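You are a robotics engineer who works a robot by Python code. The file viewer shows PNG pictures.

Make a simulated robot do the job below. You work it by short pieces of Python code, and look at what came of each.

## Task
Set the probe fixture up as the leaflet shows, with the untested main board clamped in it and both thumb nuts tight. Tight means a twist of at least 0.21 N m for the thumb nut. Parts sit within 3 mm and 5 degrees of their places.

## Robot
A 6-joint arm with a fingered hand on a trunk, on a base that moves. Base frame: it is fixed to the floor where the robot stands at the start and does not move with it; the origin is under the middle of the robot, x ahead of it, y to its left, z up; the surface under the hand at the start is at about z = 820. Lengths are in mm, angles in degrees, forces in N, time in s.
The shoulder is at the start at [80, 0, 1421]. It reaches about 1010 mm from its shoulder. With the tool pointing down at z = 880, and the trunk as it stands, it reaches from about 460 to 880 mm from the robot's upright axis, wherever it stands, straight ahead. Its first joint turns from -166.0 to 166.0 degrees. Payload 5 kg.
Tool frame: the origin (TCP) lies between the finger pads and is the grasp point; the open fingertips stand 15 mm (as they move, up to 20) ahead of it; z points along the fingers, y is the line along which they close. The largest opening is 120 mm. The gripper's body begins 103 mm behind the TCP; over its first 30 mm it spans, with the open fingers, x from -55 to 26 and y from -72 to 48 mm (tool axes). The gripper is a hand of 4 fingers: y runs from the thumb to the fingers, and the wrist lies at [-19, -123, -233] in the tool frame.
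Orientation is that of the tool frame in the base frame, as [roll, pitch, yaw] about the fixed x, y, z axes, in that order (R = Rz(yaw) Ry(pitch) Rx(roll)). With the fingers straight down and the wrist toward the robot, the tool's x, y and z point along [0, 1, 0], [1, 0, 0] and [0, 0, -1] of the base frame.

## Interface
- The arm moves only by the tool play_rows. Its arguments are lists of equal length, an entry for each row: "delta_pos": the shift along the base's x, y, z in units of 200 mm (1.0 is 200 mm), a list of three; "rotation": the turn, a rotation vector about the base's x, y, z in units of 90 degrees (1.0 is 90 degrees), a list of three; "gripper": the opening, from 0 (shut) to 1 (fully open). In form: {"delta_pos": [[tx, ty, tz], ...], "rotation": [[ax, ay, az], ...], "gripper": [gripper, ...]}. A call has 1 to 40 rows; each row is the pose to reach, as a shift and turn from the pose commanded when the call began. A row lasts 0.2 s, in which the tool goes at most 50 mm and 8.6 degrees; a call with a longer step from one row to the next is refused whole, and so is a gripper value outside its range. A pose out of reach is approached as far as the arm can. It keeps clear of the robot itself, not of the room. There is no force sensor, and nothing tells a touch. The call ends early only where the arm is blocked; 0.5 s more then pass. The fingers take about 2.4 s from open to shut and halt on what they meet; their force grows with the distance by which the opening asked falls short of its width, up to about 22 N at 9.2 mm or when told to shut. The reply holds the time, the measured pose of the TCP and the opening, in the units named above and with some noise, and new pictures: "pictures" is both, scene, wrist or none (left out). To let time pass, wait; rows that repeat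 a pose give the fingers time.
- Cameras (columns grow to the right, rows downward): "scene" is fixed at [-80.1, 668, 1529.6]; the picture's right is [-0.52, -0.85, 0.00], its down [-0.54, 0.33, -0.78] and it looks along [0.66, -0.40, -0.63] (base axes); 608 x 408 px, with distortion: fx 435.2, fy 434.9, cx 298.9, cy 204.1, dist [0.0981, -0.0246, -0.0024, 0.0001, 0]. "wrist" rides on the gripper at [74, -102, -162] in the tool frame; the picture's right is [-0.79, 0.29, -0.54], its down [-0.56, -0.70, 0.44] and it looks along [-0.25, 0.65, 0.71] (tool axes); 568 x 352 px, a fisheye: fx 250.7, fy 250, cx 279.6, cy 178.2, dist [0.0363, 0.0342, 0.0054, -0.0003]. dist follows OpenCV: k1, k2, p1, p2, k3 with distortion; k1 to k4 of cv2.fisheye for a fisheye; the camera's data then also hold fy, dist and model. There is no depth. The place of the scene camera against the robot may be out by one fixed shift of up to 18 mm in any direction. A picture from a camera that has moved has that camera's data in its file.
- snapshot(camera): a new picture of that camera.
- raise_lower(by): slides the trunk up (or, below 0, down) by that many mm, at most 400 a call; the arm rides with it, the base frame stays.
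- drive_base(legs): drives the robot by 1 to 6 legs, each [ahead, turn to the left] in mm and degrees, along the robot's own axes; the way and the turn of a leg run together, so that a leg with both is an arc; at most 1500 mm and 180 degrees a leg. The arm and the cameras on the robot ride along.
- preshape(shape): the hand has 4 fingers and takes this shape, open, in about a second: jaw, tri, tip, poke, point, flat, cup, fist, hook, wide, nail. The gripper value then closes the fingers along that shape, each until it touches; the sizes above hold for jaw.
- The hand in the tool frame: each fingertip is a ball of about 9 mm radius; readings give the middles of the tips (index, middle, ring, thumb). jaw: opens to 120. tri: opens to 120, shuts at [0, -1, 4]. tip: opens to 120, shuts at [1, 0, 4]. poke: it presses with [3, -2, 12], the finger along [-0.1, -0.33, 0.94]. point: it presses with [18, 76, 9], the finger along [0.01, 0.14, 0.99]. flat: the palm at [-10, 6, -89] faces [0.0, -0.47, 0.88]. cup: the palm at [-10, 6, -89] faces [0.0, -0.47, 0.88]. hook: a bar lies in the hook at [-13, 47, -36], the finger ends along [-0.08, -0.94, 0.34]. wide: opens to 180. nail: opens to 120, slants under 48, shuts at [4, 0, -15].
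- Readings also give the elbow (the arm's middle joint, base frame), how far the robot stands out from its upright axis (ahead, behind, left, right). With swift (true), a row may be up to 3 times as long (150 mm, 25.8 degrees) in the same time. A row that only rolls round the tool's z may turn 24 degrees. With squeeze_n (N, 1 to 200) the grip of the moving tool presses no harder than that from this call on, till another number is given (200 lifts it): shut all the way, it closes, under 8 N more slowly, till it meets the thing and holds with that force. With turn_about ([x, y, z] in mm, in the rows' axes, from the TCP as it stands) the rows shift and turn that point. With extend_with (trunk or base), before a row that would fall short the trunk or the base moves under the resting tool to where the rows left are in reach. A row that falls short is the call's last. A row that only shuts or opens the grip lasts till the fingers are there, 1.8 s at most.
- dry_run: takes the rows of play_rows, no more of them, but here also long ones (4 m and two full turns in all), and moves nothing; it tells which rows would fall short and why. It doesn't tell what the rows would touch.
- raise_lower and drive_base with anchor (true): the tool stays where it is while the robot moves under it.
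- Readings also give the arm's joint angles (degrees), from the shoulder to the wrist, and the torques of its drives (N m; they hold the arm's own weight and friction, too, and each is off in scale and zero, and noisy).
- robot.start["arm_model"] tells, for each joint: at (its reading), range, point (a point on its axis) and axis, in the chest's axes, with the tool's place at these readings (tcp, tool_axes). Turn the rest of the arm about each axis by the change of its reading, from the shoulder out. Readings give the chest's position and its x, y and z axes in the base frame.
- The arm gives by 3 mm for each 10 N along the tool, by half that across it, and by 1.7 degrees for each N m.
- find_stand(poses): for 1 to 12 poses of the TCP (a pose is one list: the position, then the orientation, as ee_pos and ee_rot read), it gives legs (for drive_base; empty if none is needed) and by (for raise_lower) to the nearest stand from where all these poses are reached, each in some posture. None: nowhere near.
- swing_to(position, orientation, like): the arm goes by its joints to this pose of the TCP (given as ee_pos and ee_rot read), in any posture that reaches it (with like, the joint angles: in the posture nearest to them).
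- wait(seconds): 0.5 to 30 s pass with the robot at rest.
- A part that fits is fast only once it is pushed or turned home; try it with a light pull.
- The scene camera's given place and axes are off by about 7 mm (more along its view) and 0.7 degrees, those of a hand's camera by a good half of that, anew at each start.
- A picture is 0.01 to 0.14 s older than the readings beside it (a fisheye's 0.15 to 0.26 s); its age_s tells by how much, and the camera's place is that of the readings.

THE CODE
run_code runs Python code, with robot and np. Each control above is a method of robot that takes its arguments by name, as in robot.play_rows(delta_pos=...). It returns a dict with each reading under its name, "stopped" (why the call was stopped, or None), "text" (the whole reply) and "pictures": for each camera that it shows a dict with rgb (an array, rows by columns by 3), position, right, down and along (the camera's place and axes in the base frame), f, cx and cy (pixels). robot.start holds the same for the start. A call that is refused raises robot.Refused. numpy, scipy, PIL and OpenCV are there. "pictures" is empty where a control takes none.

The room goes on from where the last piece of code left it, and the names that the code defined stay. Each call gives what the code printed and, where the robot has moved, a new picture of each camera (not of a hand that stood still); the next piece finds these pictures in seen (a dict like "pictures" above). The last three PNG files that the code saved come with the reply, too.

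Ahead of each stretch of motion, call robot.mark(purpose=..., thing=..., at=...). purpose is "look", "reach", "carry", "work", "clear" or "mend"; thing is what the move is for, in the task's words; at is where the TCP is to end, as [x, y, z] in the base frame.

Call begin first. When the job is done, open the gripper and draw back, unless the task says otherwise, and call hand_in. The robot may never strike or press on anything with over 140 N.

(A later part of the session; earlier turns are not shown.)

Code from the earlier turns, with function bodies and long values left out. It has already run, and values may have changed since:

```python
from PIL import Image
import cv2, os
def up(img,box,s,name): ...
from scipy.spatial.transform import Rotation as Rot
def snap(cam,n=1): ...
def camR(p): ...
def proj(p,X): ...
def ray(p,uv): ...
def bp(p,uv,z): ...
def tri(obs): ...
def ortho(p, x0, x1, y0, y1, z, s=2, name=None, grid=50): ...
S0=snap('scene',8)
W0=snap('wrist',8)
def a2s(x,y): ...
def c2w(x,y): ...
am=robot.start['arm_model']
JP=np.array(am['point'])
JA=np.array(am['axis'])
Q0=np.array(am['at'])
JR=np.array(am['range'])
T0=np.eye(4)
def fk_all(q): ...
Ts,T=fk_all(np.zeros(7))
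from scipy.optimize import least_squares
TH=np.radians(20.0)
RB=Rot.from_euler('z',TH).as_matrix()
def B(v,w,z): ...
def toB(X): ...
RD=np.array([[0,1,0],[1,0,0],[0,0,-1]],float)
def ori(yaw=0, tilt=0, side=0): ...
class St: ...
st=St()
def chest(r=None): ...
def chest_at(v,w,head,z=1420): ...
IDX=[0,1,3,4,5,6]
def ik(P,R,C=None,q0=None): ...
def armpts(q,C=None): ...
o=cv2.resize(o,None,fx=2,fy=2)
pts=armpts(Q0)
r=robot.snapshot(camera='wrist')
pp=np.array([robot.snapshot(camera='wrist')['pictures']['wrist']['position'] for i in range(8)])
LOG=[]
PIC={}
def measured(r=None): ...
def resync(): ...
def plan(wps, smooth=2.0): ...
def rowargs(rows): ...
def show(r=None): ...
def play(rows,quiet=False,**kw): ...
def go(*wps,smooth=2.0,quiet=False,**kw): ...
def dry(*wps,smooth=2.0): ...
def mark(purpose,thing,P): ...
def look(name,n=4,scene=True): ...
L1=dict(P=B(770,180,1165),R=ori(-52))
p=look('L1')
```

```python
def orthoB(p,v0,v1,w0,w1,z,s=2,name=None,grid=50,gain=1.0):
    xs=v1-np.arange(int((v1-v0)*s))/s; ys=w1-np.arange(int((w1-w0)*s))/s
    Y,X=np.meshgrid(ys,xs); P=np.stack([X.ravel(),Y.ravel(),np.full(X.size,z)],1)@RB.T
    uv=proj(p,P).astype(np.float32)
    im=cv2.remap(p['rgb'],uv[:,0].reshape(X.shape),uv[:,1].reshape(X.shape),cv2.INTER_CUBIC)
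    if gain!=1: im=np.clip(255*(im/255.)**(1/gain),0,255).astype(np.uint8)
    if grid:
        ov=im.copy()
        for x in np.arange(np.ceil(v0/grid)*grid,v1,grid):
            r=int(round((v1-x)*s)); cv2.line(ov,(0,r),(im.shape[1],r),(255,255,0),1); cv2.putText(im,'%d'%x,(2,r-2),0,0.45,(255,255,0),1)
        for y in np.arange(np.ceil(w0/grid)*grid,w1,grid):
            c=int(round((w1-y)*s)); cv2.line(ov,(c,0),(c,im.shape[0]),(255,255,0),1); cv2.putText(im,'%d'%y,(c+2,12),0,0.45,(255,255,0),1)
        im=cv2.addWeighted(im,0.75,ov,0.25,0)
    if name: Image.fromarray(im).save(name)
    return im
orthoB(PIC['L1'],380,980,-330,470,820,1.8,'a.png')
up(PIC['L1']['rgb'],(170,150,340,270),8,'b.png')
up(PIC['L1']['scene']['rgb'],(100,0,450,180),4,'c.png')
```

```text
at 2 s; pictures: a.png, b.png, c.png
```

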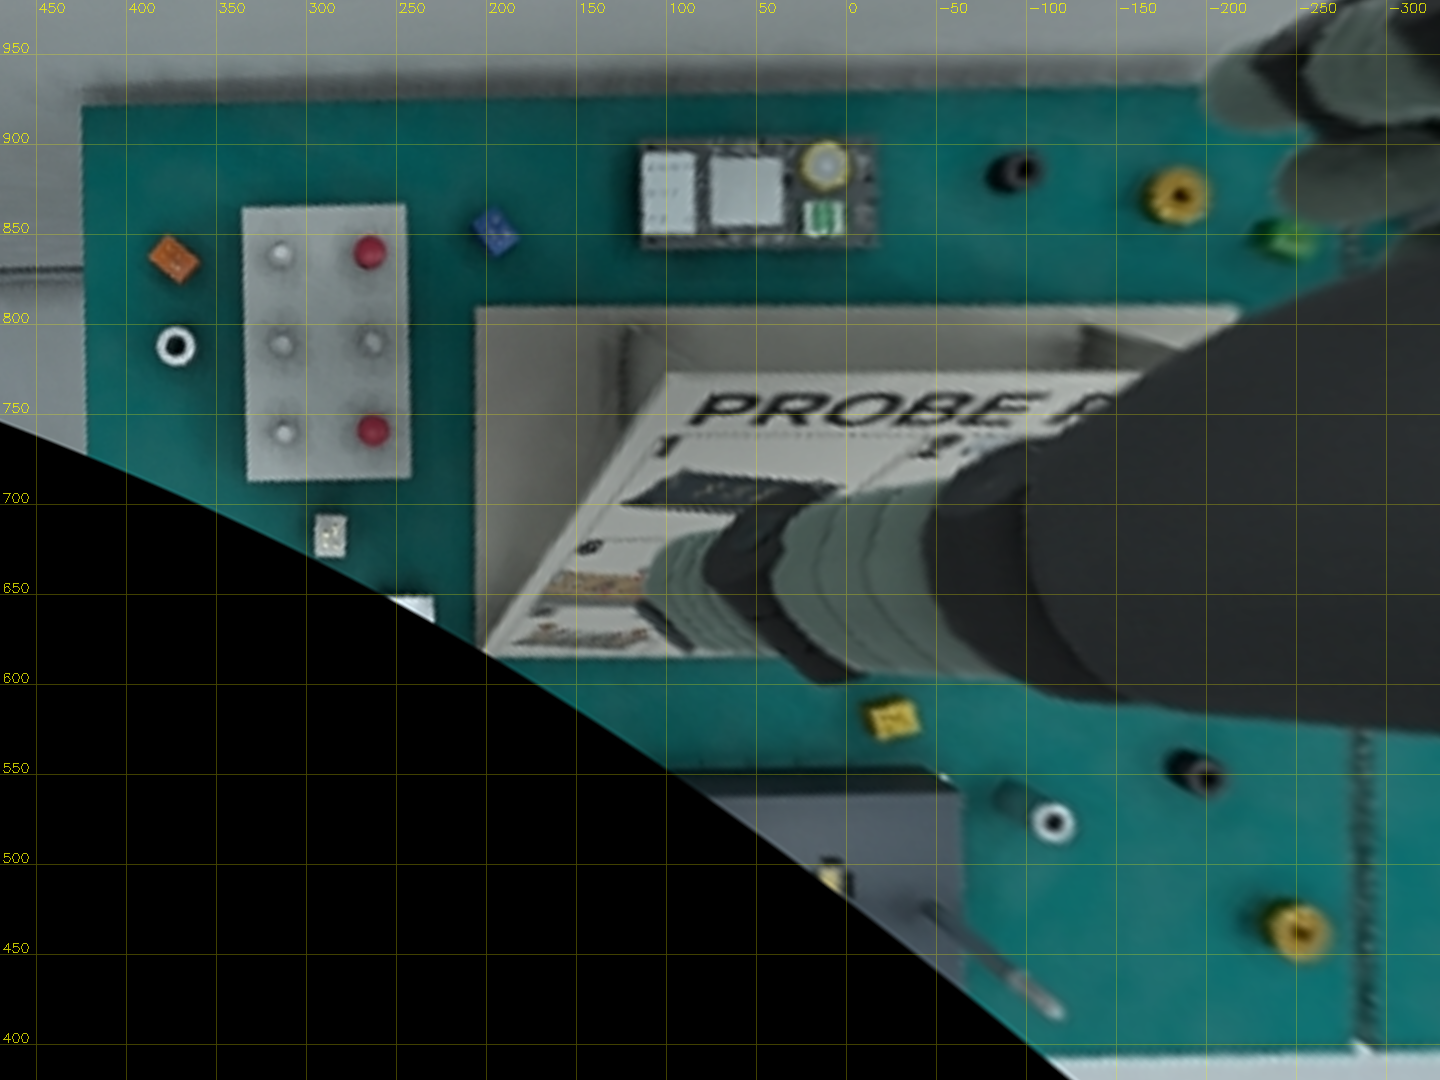

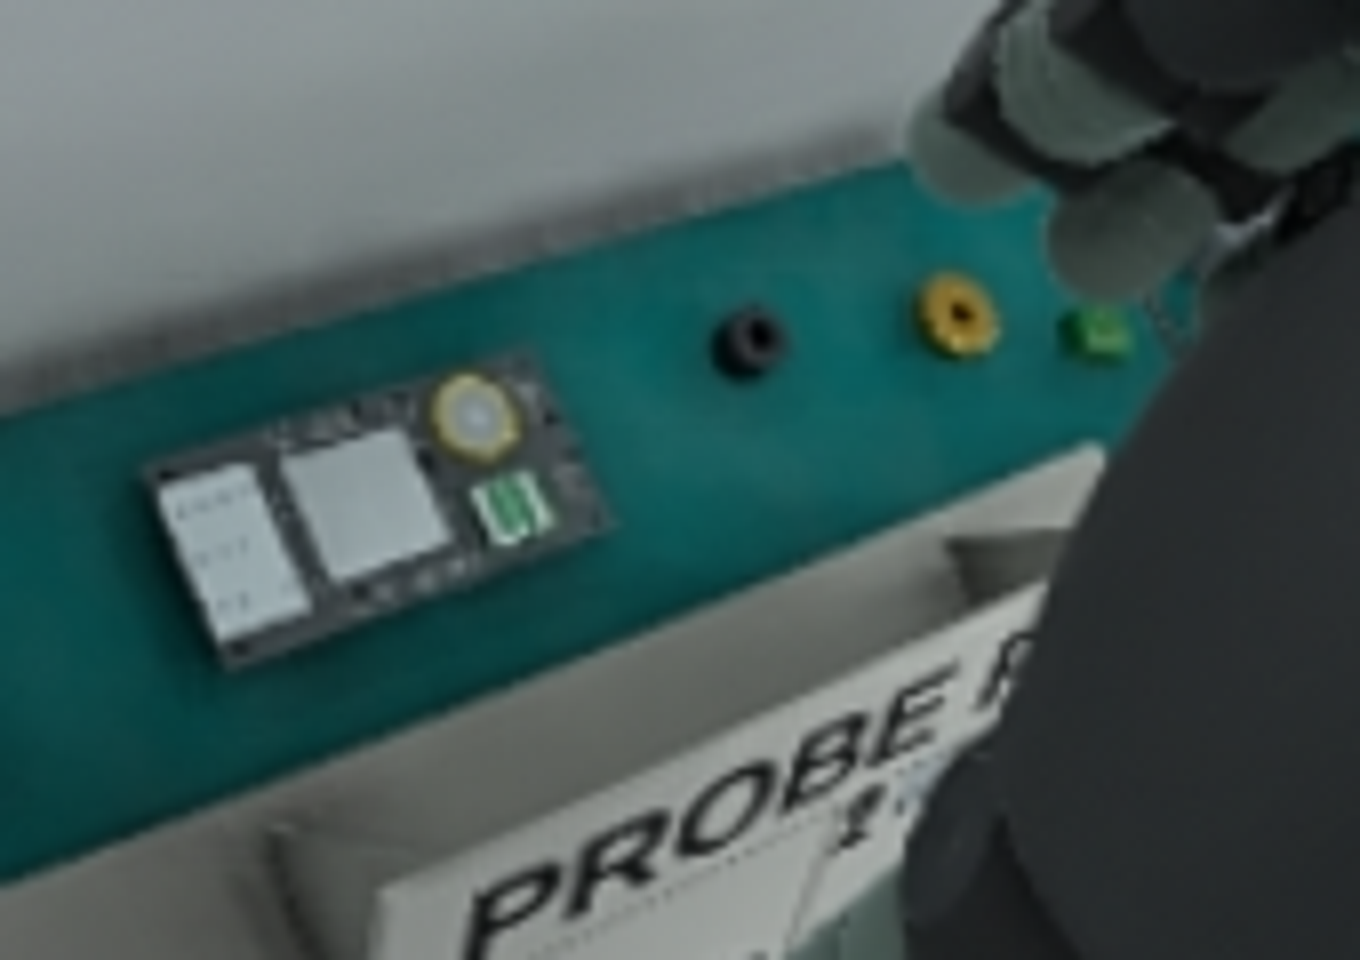

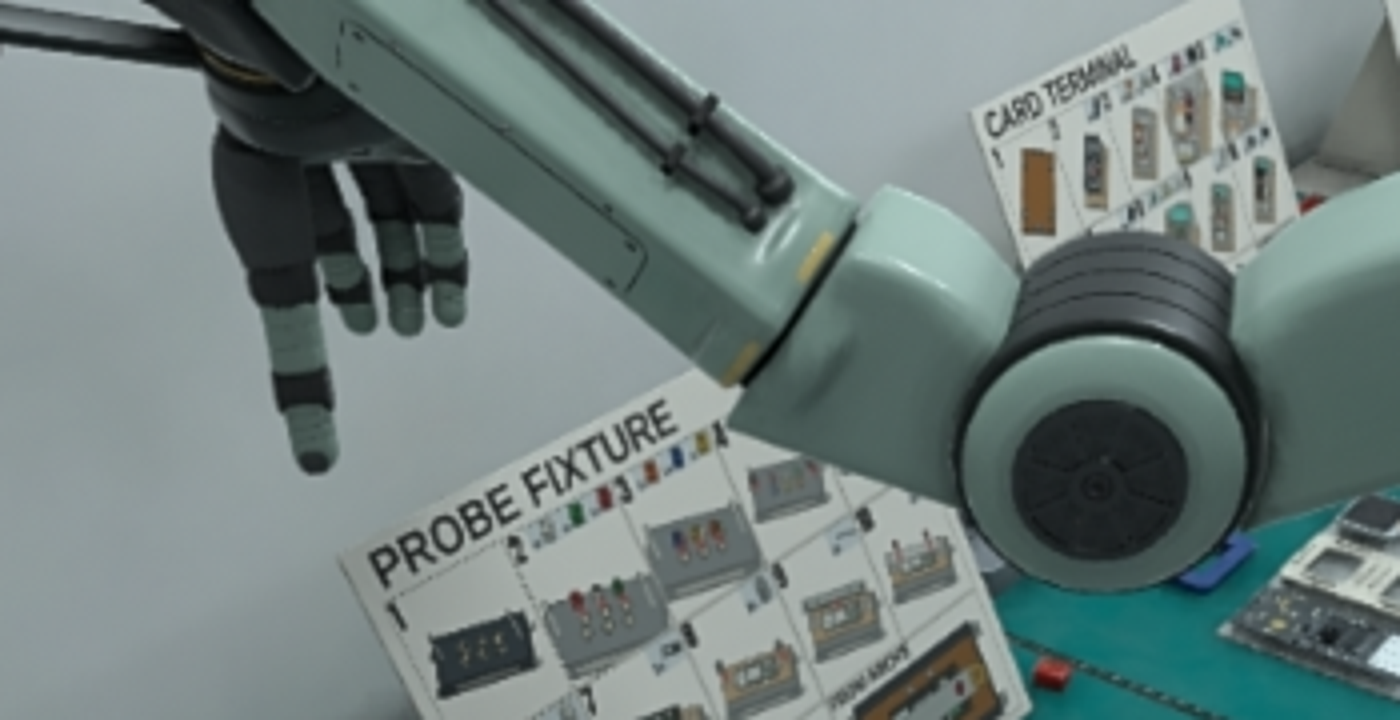

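```python
from PIL import ImageDraw
def zoom(p,box,s,name=None,step=10,pts=None,gain=1.0,lines=None):
    img=p['rgb'] if isinstance(p,dict) else p
    x0,y0,x1,y1=[int(round(b)) for b in box]
    M=np.array([[1/s,0,x0],[0,1/s,y0]],float)   # zoomed (X,Y) -> pixel (x0+X/s, y0+Y/s)
    im=cv2.warpAffine(img,M,(int((x1-x0)*s),int((y1-y0)*s)),flags=cv2.INTER_CUBIC|cv2.WARP_INVERSE_MAP)
    if gain!=1: im=np.clip(255*(im/255.)**(1/gain),0,255).astype(np.uint8)
    if step:
        for x in range(-(-x0//step)*step,x1,step):
            X=int((x-x0)*s); cv2.line(im,(X,0),(X,8),(255,255,0),1); cv2.putText(im,str(x),(X+2,18),0,0.38,(255,255,0),1)
        for y in range(-(-y0//step)*step,y1,step):
            Y=int((y-y0)*s); cv2.line(im,(0,Y),(8,Y),(255,255,0),1); cv2.putText(im,str(y),(10,Y+4),0,0.38,(255,255,0),1)
    if pts is not None:
        for u in np.atleast_2d(pts):
            c=(int(round((u[0]-x0)*s)),int(round((u[1]-y0)*s))); cv2.drawMarker(im,c,(255,0,255),cv2.MARKER_CROSS,9,1)
    for L in (lines or []):
        col=(255,0,255)
        if isinstance(L,tuple): L,col=L
        q=np.round((np.array(L)-[x0,y0])*s*16).astype(np.int32); cv2.polylines(im,[q],False,col,1,cv2.LINE_AA,4)
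    if name: Image.fromarray(im).save(name)
    return im
S1=PIC['L1']['scene']
zoom(S0,(270,160,430,320),8,'a.png',gain=1.3)
zoom(S0,(100,180,320,380),6,'b.png',gain=1.3)
zoom(PIC['L1'],(20,180,380,352),4,'c.png',gain=1.3)
```

```text
at 2 s; pictures: a.png, b.png, c.png
```

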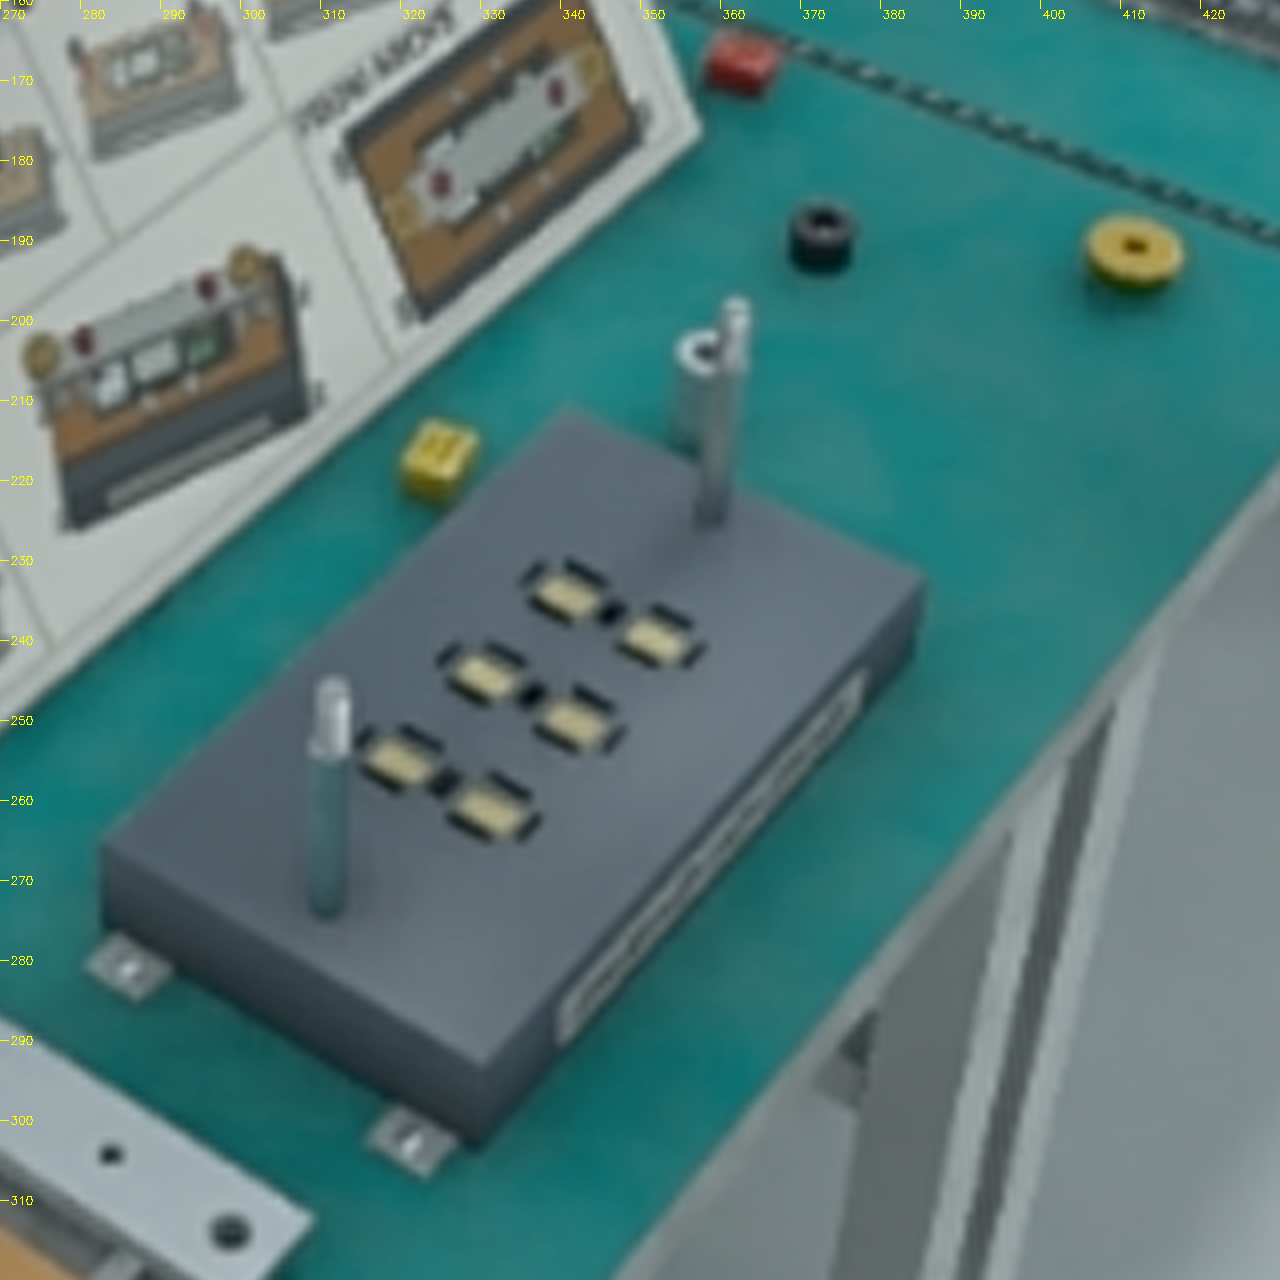

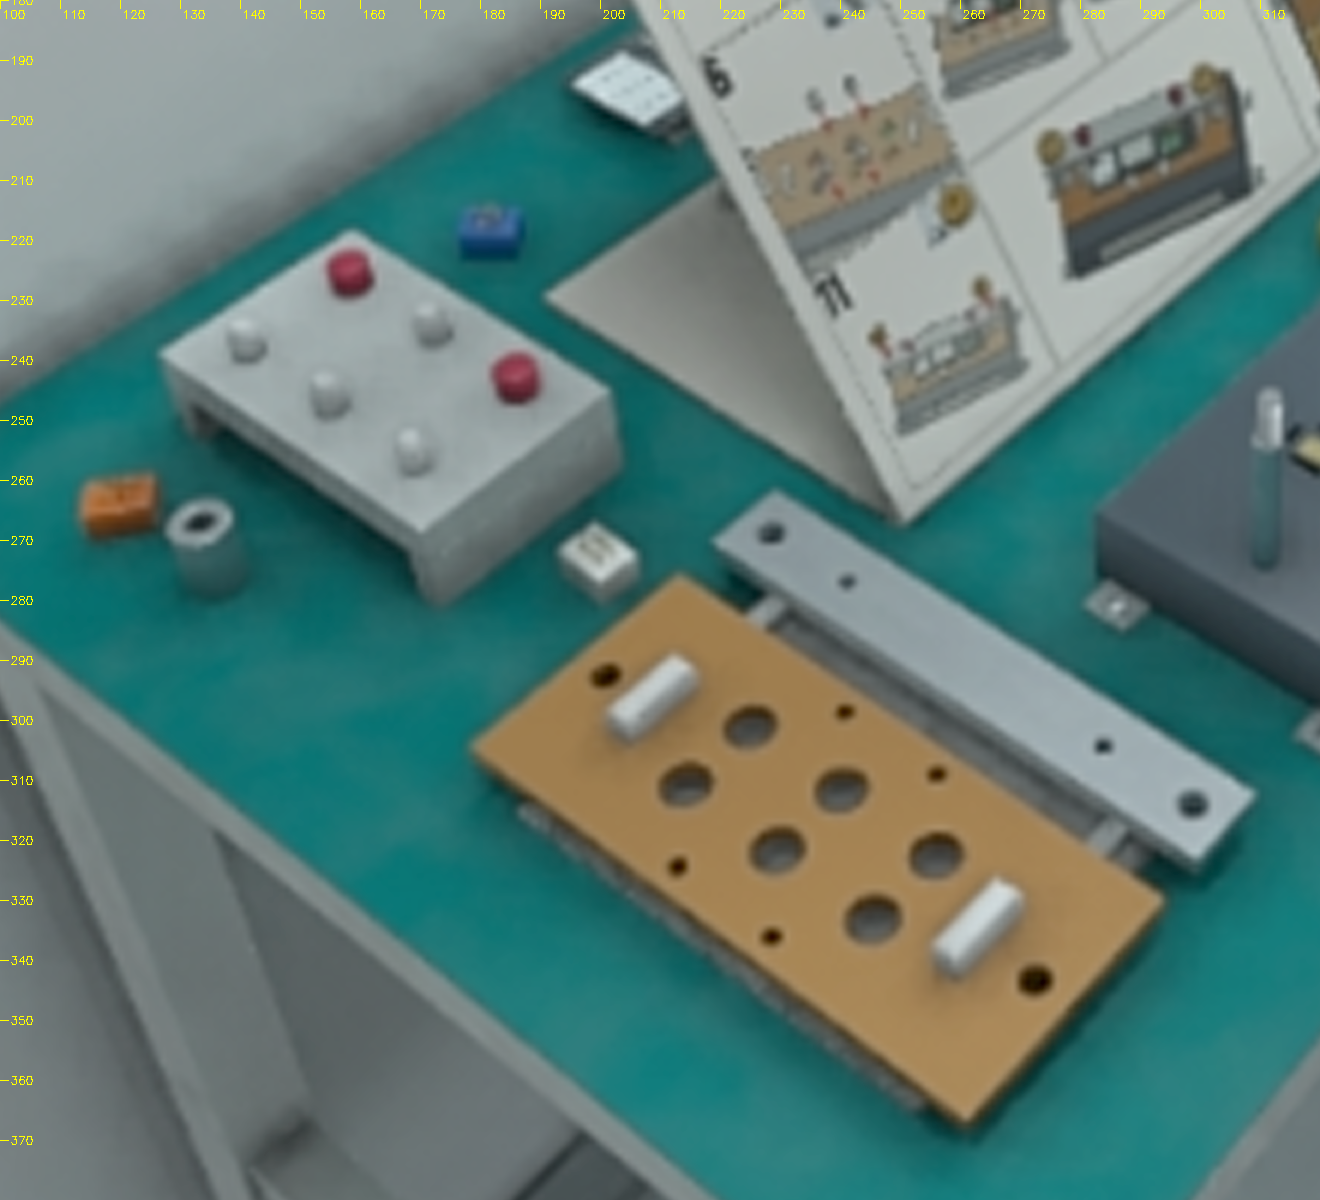

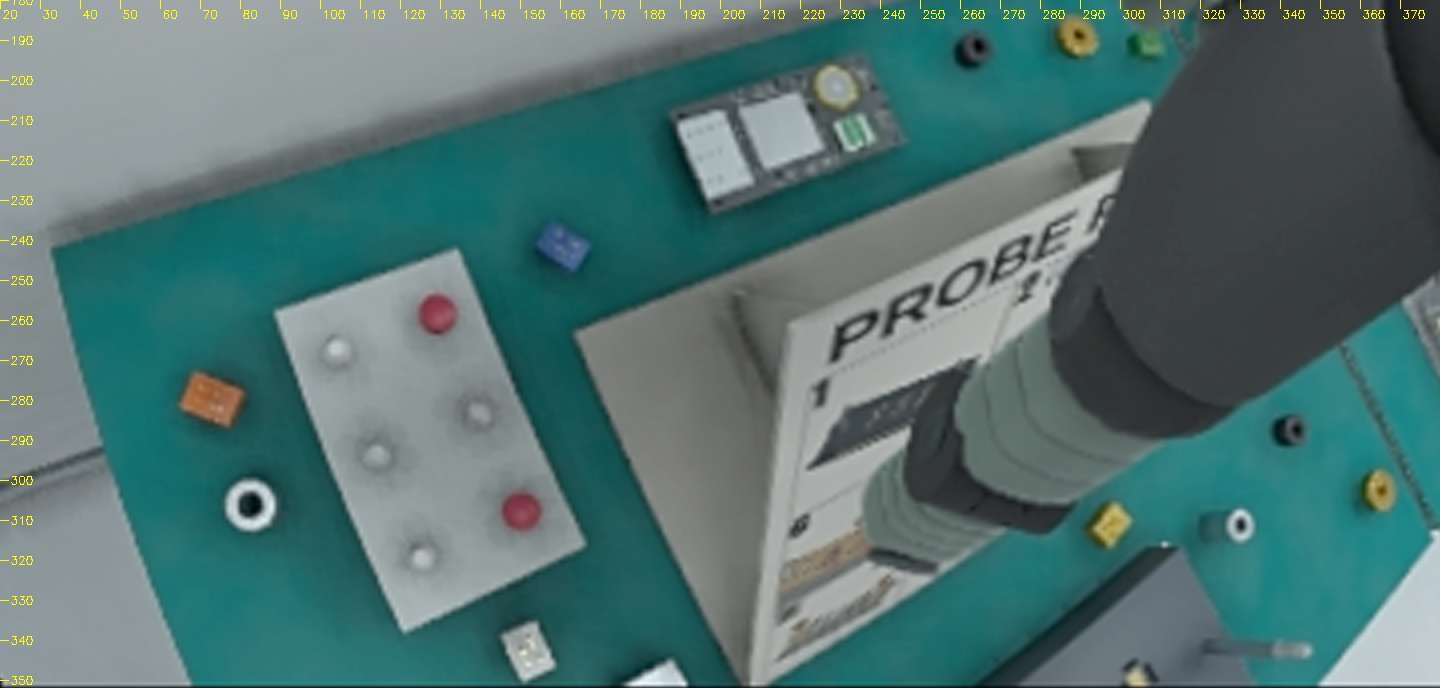

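```python
zoom(S0,(170,55,380,280),6,'a.png',gain=1.2)
zoom(W0,(0,120,310,352),4.5,'b.png',gain=1.2)
im=np.hstack([zoom(S0,(285,0,365,80),9),zoom(S1,(150,50,230,130),9)]); Image.fromarray(im).save('c.png')
```

```text
at 2 s; pictures: a.png, b.png, c.png
```

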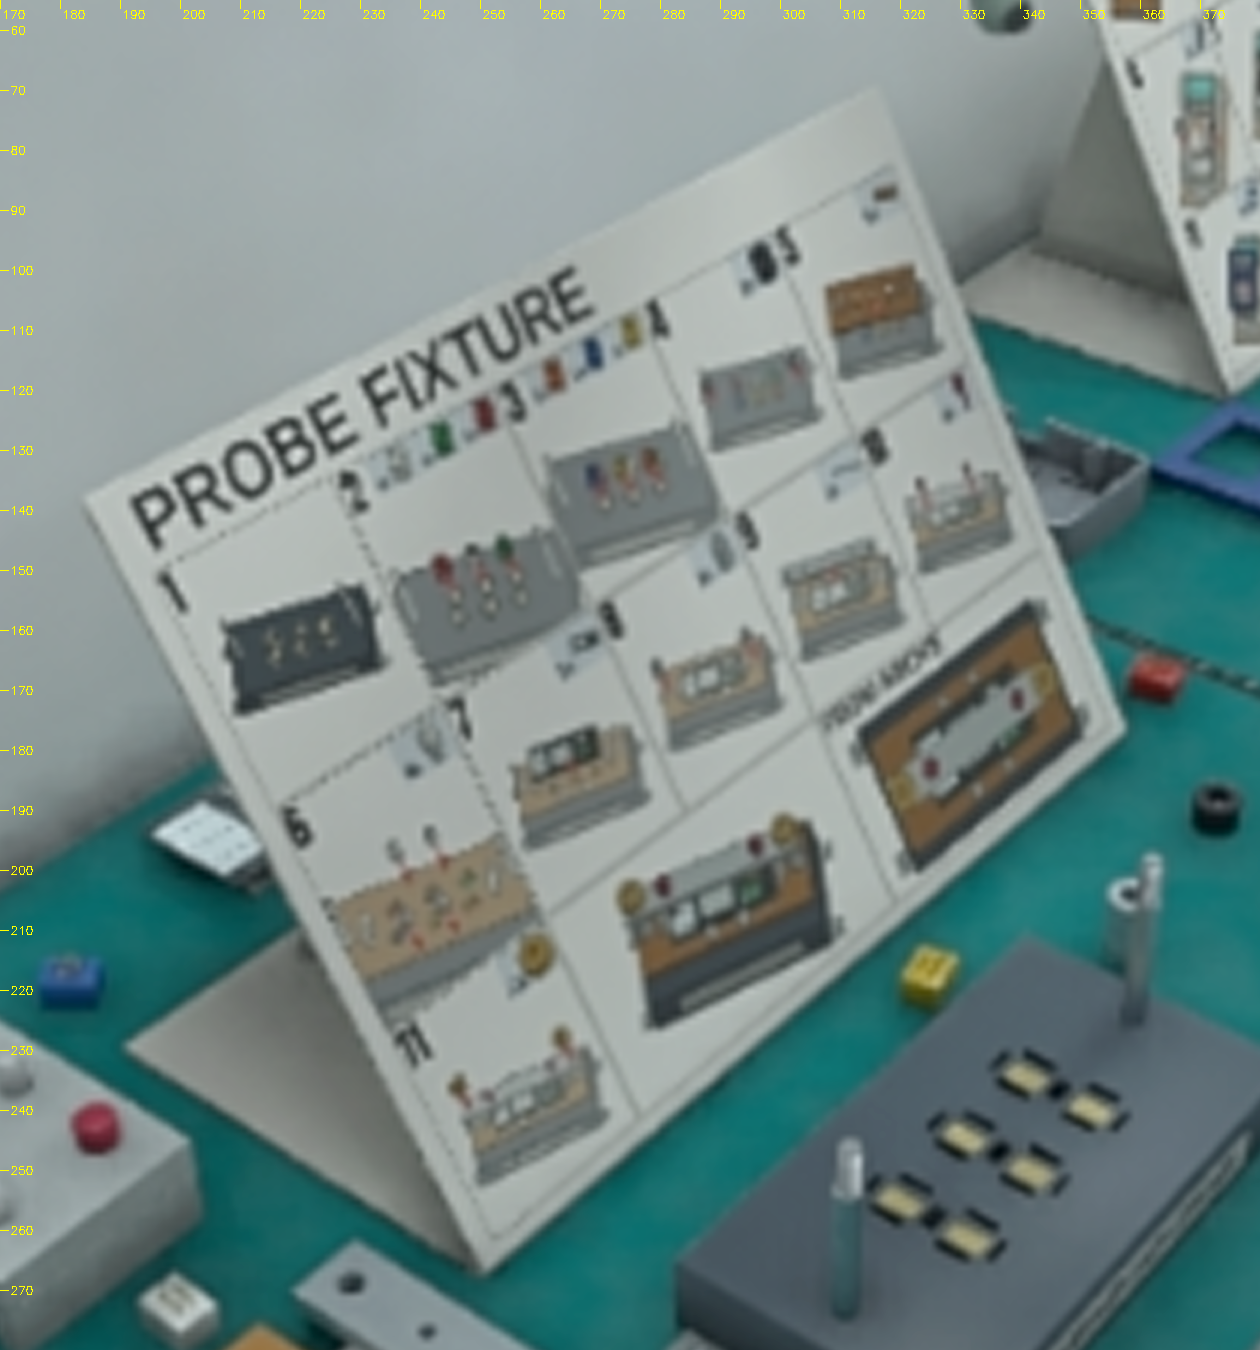

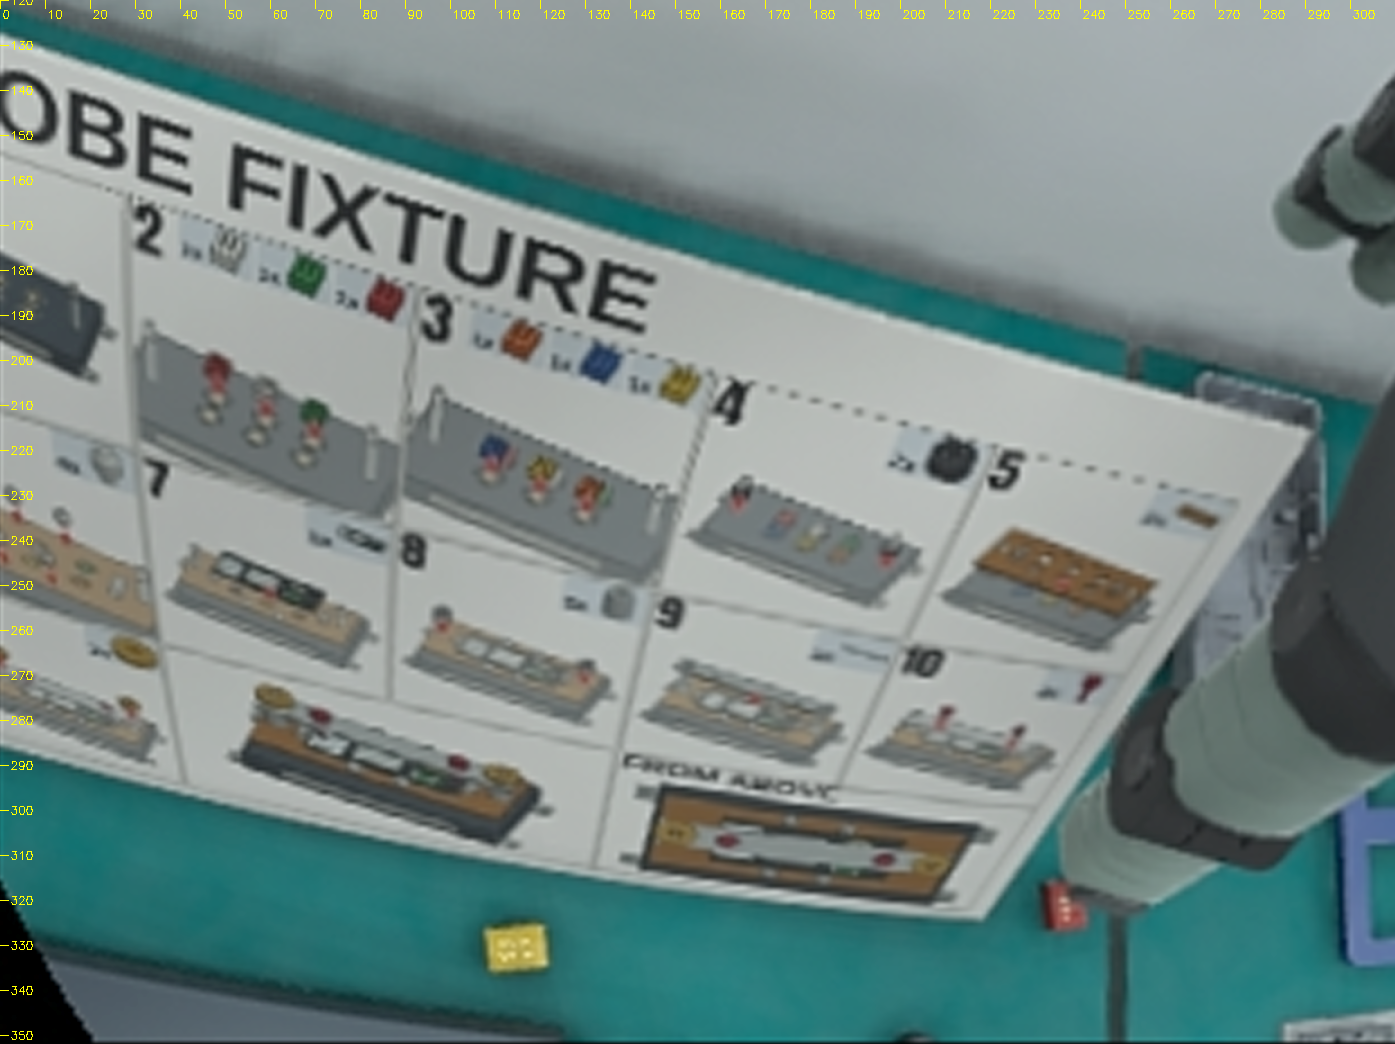

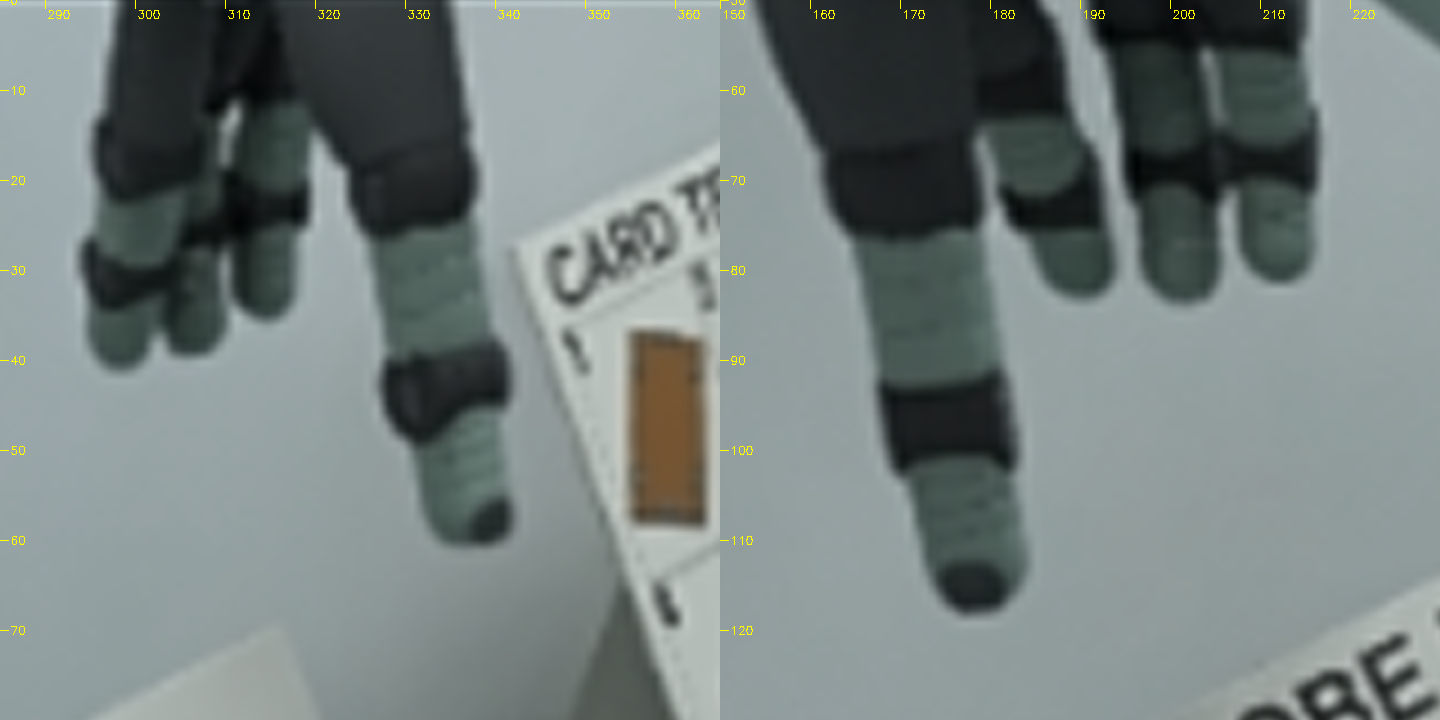

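```python
W0['r']={k:v for k,v in robot.start.items() if k!='pictures'}; PIC['W0']=W0; PIC['S']=S0
OBS={}   # name -> {pic: uv}
def ob(pic,x0,y0,s,**kw):
    for k,(X,Y) in kw.items(): OBS.setdefault(k,{})[pic]=np.array([x0+X/s,y0+Y/s])
ob('S',270,160,8,blkA=(822,222),nutA=(1136,246),postR_top=(736,303),postR_bot=(711,517),postL_top=(333,685),postL_bot=(327,908),padBR=(567,597),padFR=(657,640),padBM=(486,677),padFM=(577,723),padBL=(399,763),padFL=(492,813),baseBR=(572,405),baseFR=(925,575),baseFL=(483,1067),baseBL=(101,846),yel=(441,446),red=(742,56),greyA=(707,351),leafBR=(702,132),tabB=(128,968),tabF=(413,1141))
ob('S',100,180,6,rackBL=(160,354),rackBR=(354,229),rackFR=(610,391),rackFL=(423,531),rp1=(349,265),rp2=(517,370),greyB=(201,522),ora=(119,494),blu=(491,221),whi=(598,552),footBL=(543,296),leafBL=(905,524),barBR=(777,489),barBL=(713,541))
ob('L1',20,180,4,rackBL=(275,311),rackBR=(458,249),rackFR=(586,544),rackFL=(404,632),rp1=(437,313),rp2=(521,511),greyB=(251,505),ora=(213,399),blu=(565,247),whi=(528,652),footBL=(576,332),barBR=(672,659),yel=(1112,523),greyA=(1240,525),blkA=(1294,429),nutA=(1380,490),postR_top=(1308,650),postR_bot=(1210,649),leafTL=(790,323),tabBL=(52,249))
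ob('S',170,55,6,leafTL=(86,499),leafTR=(879,86),n2=(354,492),n5=(788,246),n8=(612,622),n10=(877,448),lr1=(931,769),lr2=(1017,699),lr3=(663,886),lr4=(756,846),ln=(535,955),lk=(762,262))
ob('W0',0,120,4.5,leafTR=(1312,430),n2=(148,230),n5=(1004,470),n8=(413,551),n10=(922,663),lr1=(727,841),lr2=(885,860),lr3=(320,716),lr4=(459,763),ln=(134,652),lk=(950,460),yel=(517,948),red=(1064,908),leafBR=(984,919))
ob('L1',20,180,4,n2=(1027,289))
OBS['tabBL']['S']=np.array([75.6,263.3])
# fingertips seen in the scene camera: (pic whose readings hold, finger index, uv)
FT=[('W0',0,(285+120/9,340/9)),('W0',2,(285+266/9,290/9)),('W0',3,(285+467/9,507/9)),
    ('L1',0,(150+(1080-720)/9,50+263/9)),('L1',1,(150+(1182-720)/9,50+266/9)),('L1',2,(150+(1277-720)/9,50+247/9)),('L1',3,(150+(976-720)/9,50+562/9))]
FW=[('W0',0,(1311/4.5,120+213/4.5)),('W0',3,(1112/4.5,120+850/4.5))]
CAL=dict(h=np.zeros(6),s=np.zeros(6))
def cor(p,h=None,s=None,e=None):
    if p.get('cor'): return p
    q=dict(p); R=camR(p); q['cor']=True
    d=(CAL['h'] if h is None else h) if p['model']=='fisheye' else (CAL['s'] if s is None else s)
    pos=p['position']+R.T@d[:3]; R2=Rot.from_rotvec(np.radians(d[3:])).as_matrix()@R
    if e is not None: pos=pos+e[:3]; R2=R2@Rot.from_rotvec(np.radians(e[3:])).as_matrix().T
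    q['position']=pos; q['right'],q['down'],q['along']=R2; return q
def tipw(name,i):
    r=PIC[name]['r']; P,R=measured(r); return P+R@np.array(r['fingertips'][i])
PTS={}; PE={}
def bundle(verbose=True,extra=None):
    names=[k for k in OBS if len(OBS[k])>=2]; pics=sorted({p for k in names for p in OBS[k]}); wp=[p for p in pics if p!='S']
    X0=[PTS[k] if k in PTS else tri([(cor(PIC[p]),uv) for p,uv in OBS[k].items()])[0] for k in names]
    by={p:([i for i,k in enumerate(names) if p in OBS[k]],np.array([OBS[k][p] for k in names if p in OBS[k]])) for p in pics}
    def f(x,det=False):
        h,s=x[:6],x[6:12]; E=x[12:12+6*len(wp)].reshape(-1,6); X=x[12+6*len(wp):].reshape(-1,3)
        res=[h[:3]/3,h[3:]/0.4,s[:3]/14,s[3:]/0.7,(E[:,:3]/0.4).ravel(),(E[:,3:]/0.1).ravel()]; D={}
        C={p:cor(PIC[p],h,s,E[wp.index(p)] if p!='S' else None) for p in pics}
        for p in pics:
            d=proj(C[p],X[by[p][0]])-by[p][1]; D[p]=d; res.append(d.ravel()/0.35)
        d=np.array([proj(C['S'],tipw(n,i))[0]-uv for n,i,uv in FT]); res.append(d.ravel()/0.9); D['FT']=d
        d=np.array([proj(cor(PIC[n],h),tipw(n,i))[0]-uv for n,i,uv in FW]); res.append(d.ravel()/2.0); D['FW']=d
        if extra: res.append(extra(dict(zip(names,X))))
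        return D if det else np.concatenate(res)
    x0=np.r_[CAL['h'],CAL['s'],np.zeros(6*len(wp)),np.ravel(X0)]
    s=least_squares(f,x0,loss='soft_l1',f_scale=2.0); x=s.x
    CAL['h'],CAL['s']=x[:6],x[6:12]
    for i,p in enumerate(wp): PE[p]=x[12+6*i:18+6*i]
    for k,X in zip(names,x[12+6*len(wp):].reshape(-1,3)): PTS[k]=X
    D=f(x,True); sd=np.sqrt(np.diag(np.linalg.inv(s.jac.T@s.jac)))
    print('h',np.round(x[:6],2).tolist(),'sd',np.round(sd[:6],2).tolist(),'\ns',np.round(x[6:12],2).tolist()); print({p:round(float(np.sqrt((d**2).mean())),2) for p,d in D.items()})
    if verbose:
        for i,k in enumerate(names): print(k,toB(PTS[k]),{p:np.round(D[p][by[p][0].index(i)],1).tolist() for p in OBS[k] if np.abs(D[p][by[p][0].index(i)]).max()>0.7})
        print(D['FT'].tolist() and D['FT'],D['FW'])
bundle()
```

```text
h [0.8, 2.72, -2.5, -0.06, 0.11, 0.21] sd [1.08, 1.27, 1.5, 0.25, 0.18, 0.21] 
s [18.98, -3.71, 8.36, 0.85, -0.24, 0.33]
{'L1': 0.13, 'S': 0.13, 'W0': 0.08, 'FT': 0.52, 'FW': 2.0}
blkA [ 552.5 -187.1  833.3] {}
nutA [ 467.9 -239.4  833.1] {}
postR_top [492.6 -23.1 933.8] {}
postR_bot [491.1 -22.  857.1] {}
yel [582.7 -18.2 834.7] {}
red [ 622.3 -249.7  834.4] {}
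greyA [535.5 -89.7 851.1] {}
leafBR [ 615.  -214.5  825.3] {}
rackBL [853.8 335.  858.8] {}
rackBR [855.2 251.1 859.7] {}
rackFR [715.6 247.9 859.1] {}
rackFL [713.3 331.5 859.9] {}
rp1 [829.8 270.2 869.7] {}
rp2 [740.  268.1 869.6] {}
greyB [782.8 370.2 849.8] {}
ora [830.7 373.4 833.8] {}
blu [845.5 198.9 833.6] {}
whi [680.8 288.6 834.4] {}
footBL [806.3 207.5 822.6] {}
barBR [649.7 233.3 840.3] {}
leafTL [ 765.6  207.1 1084.2] {}
tabBL [917.4 426.6 817.3] {}
leafTR [ 768.6 -215.1 1083. ] {}
n2 [ 744.5  113.1 1051.8] {}
n5 [ 745.9 -127.9 1052.3] {}
n8 [701.2  32.7 975.4] {}
n10 [ 701.2 -132.2  975.4] {}
lr1 [636.9 -91.2 864.5] {}
lr2 [ 637.3 -155.8  864.5] {}
lr3 [652.2  62.9 891.6] {}
lr4 [647.4  12.7 882.4] {}
ln [656.7 129.  899. ] {}
lk [ 745.3 -111.5 1051.8] {}
[[ 0.9  0.6]
 [ 0.9  0. ]
 [ 0.1  0.3]
 [-0.3  0.2]
 [-0.1 -0.4]
 [ 0.5 -0.6]
 [-0.1 -0.9]] [[-2.2  3.1]
 [ 0.9 -1.1]]
at 2 s; pictures: none, as the robot has not moved
```

```python
Sc=cor(S0); L1c=cor(PIC['L1'])
for k in ['postR_bot','postL_bot','padBR','padFR','padBM','padFM','padBL','padFL','baseBR','baseFR','baseFL','baseBL']:
    print(k,toB(bp(Sc,OBS[k]['S'],856)))
print(toB(bp(Sc,OBS['postL_top']['S'],933.8)), toB(bp(Sc,OBS['tabB']['S'],824)), toB(bp(Sc,OBS['tabF']['S'],824)))
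def l1(X,Y,z): return toB(bp(L1c,(170+X/8-.44,150+Y/8-.44),z))
print('blk',l1(760,333,833),'nut',l1(960,316,833),'green',l1(1103,326,834),'board',l1(140,465,826),l1(535,345,826),l1(620,522,826),l1(228,672,826))
print('strut',[toB(bp(L1c,(20+x/4,180+y/4),823)) for x,y in [(735,290),(1075,150)]])
orthoB(Sc,380,700,-100,450,838,2.6,'a.png',gain=1.2)
for P in [B(880,0,860),B(1000,0,860),B(1100,0,860),B(1200,0,860),B(1100,-270,860)]:
    e=Rot.from_matrix(ori(0)).as_euler('xyz',degrees=True)
    r=robot.find_stand(poses=[list(P)+list(e)]); print(toB(P),r['text'])
print({k:v for k,v in st.r.items() if k in('stands out','robot x, y, heading','chest position')})
zoom(S0,(380,330,608,408),6,'b.png',gain=1.5)
for z in (0,100,200,300,400): print(z,[toB(bp(Sc,u,z)) for u in [(412,407),(434,393),(481,392),(520,407)]])
```

```text
postR_bot [491.6 -22.5 856. ]
postL_bot [487.5 162.1 856. ]
padBR [504.6  30.5 856. ]
padFR [476.   28.9 856. ]
padBM [503.9  70.1 856. ]
padFM [475.1  68.8 856. ]
padBL [503.2 110.5 856. ]
padFL [473.9 109.5 856. ]
baseBR [549.9 -38.  856. ]
baseFR [432.5 -39.9 856. ]
baseFL [427.9 178.  856. ]
baseBL [545.2 182.2 856. ]
[488.9 161.  933.8] [531.5 188.1 824. ] [441.6 185.7 824. ]
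blk [881.4 -87.6 833. ] nut [ 866.  -170.6  833. ] green [ 845.2 -232.2  834. ] board [898.4 119.  826. ] [900.2 -12.5 826. ] [840.4 -13.7 826. ] [837.7 118.  826. ]
strut [array([796.6, 122. , 823. ]), array([ 795.3, -130.3,  823. ])]
[880.   0. 860.] legs: [[150.0, 0.0]]
by: -100.0
[1000.    0.  860.] legs: [[0.0, 33.7], [270.4, 0.0], [0.0, -33.7]]
by: -100.0
[1100.   -0.  860.] legs: [[0.0, 33.7], [270.4, 0.0], [0.0, -33.7]]
by: -300.0
[1200.   -0.  860.] legs: None
by: None
[1100. -270.  860.] legs: None
by: None
{'robot x, y, heading': [-1.2, 1.0, -0.2], 'stands out': [738.0, 296.0, 577.0, 338.0], 'chest position': [-1.2, 0.5, 1420.1]}
0 [array([ 287.9, -186.7,    0. ]), array([ 250.9, -281.3,    0. ]), array([ 126.3, -391.5,    0. ]), array([   6.7, -425.4,    0. ])]
100 [array([ 278.5, -132.8,  100. ]), array([ 243.9, -221.2,  100. ]), array([ 127.4, -324.2,  100. ]), array([  15.7, -355.9,  100. ])]
200 [array([269.1, -78.9, 200. ]), array([ 236.9, -161.1,  200. ]), array([ 128.6, -256.9,  200. ]), array([  24.7, -286.3,  200. ])]
300 [array([259.6, -25. , 300. ]), array([ 229.9, -101. ,  300. ]), array([ 129.8, -189.6,  300. ]), array([  33.6, -216.8,  300. ])]
400 [array([250.2,  28.9, 400. ]), array([222.9, -40.9, 400. ]), array([ 130.9, -122.3,  400. ]), array([  42.6, -147.3,  400. ])]
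at 2 s; pictures: scene, wrist, a.png, b.png
```

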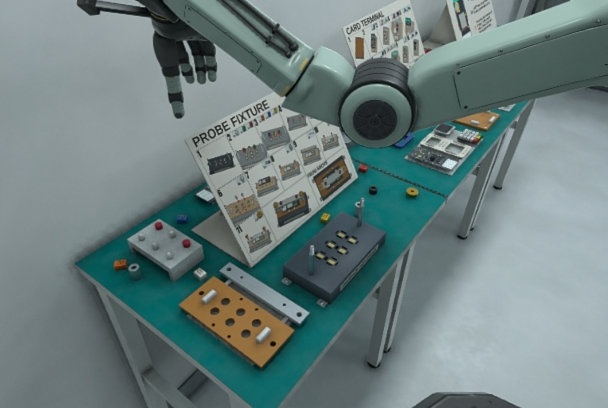

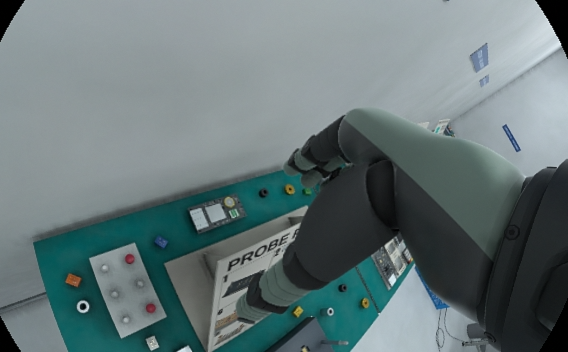

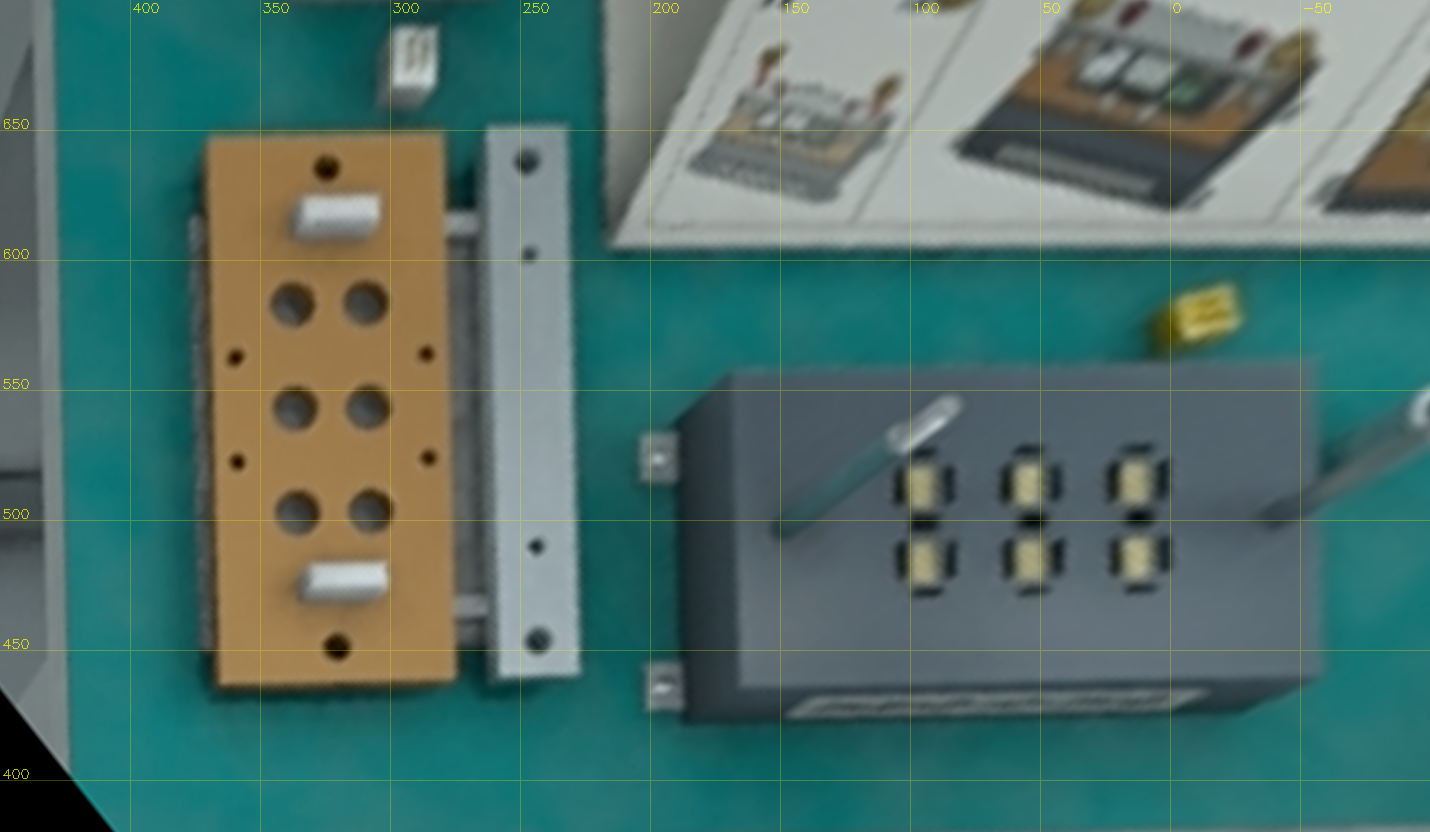

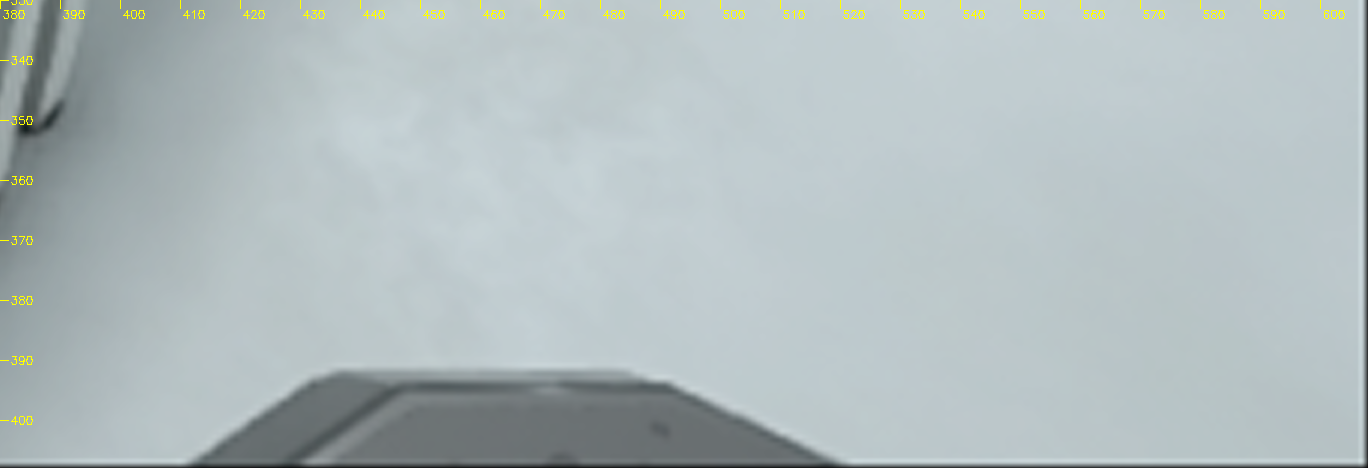

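```python
mark('reach','probe blocks',st.P)
r=robot.preshape(shape='tip'); st.r=r; print(r['text'])
p=look('L1t')
print('wall',[toB(bp(L1c,u,0)) for u in [(0,310),(20,303),(45,293)]])
zoom(p,(200,80,568,352),3.6,'a.png',gain=1.3); zoom(p['scene'],(60,0,300,140),6,'b.png',gain=1.4)
zoom(PIC['L1'],(0,220,100,352),8,'c.png')
```

```text
time_s: 3.4
ee_pos: [661.8, 432.7, 1165.8]
ee_rot: [-179.9, 0.0, 58.2]
gripper_width: 112.9
shape: tip
fingertips: [[0.7, 67.7, 2.7], [-11.6, -3.9, -53.0], [-33.0, -8.9, -58.8], [-0.2, -70.6, 2.2]]
joint angles: [-45.8, 58.4, 0.0, 65.7, -38.6, -110.0, 59.4]
joint torques: [1.28, 32.66, 0.79, 7.89, -1.28, 0.89, -0.15]
elbow: [335.2, 263.4, 1240.9]
trunk travel left (down, up): [-700.0, 140.0]
robot x, y, heading: [-1.2, 1.0, -0.2]
stands out: [733.0, 296.0, 577.0, 338.0]
chest position: [-1.2, 0.6, 1420.1]
chest axes: [[1.0, 0.0, 0.0], [0.0, 1.0, -0.0002], [0.0, 0.0002, 1.0]]
wall [array([920.3, 829.3,   0. ]), array([922.2, 739.7,   0. ]), array([929.4, 623.8,   0. ])]
at 4 s; pictures: scene, wrist, a.png, b.png, c.png
```

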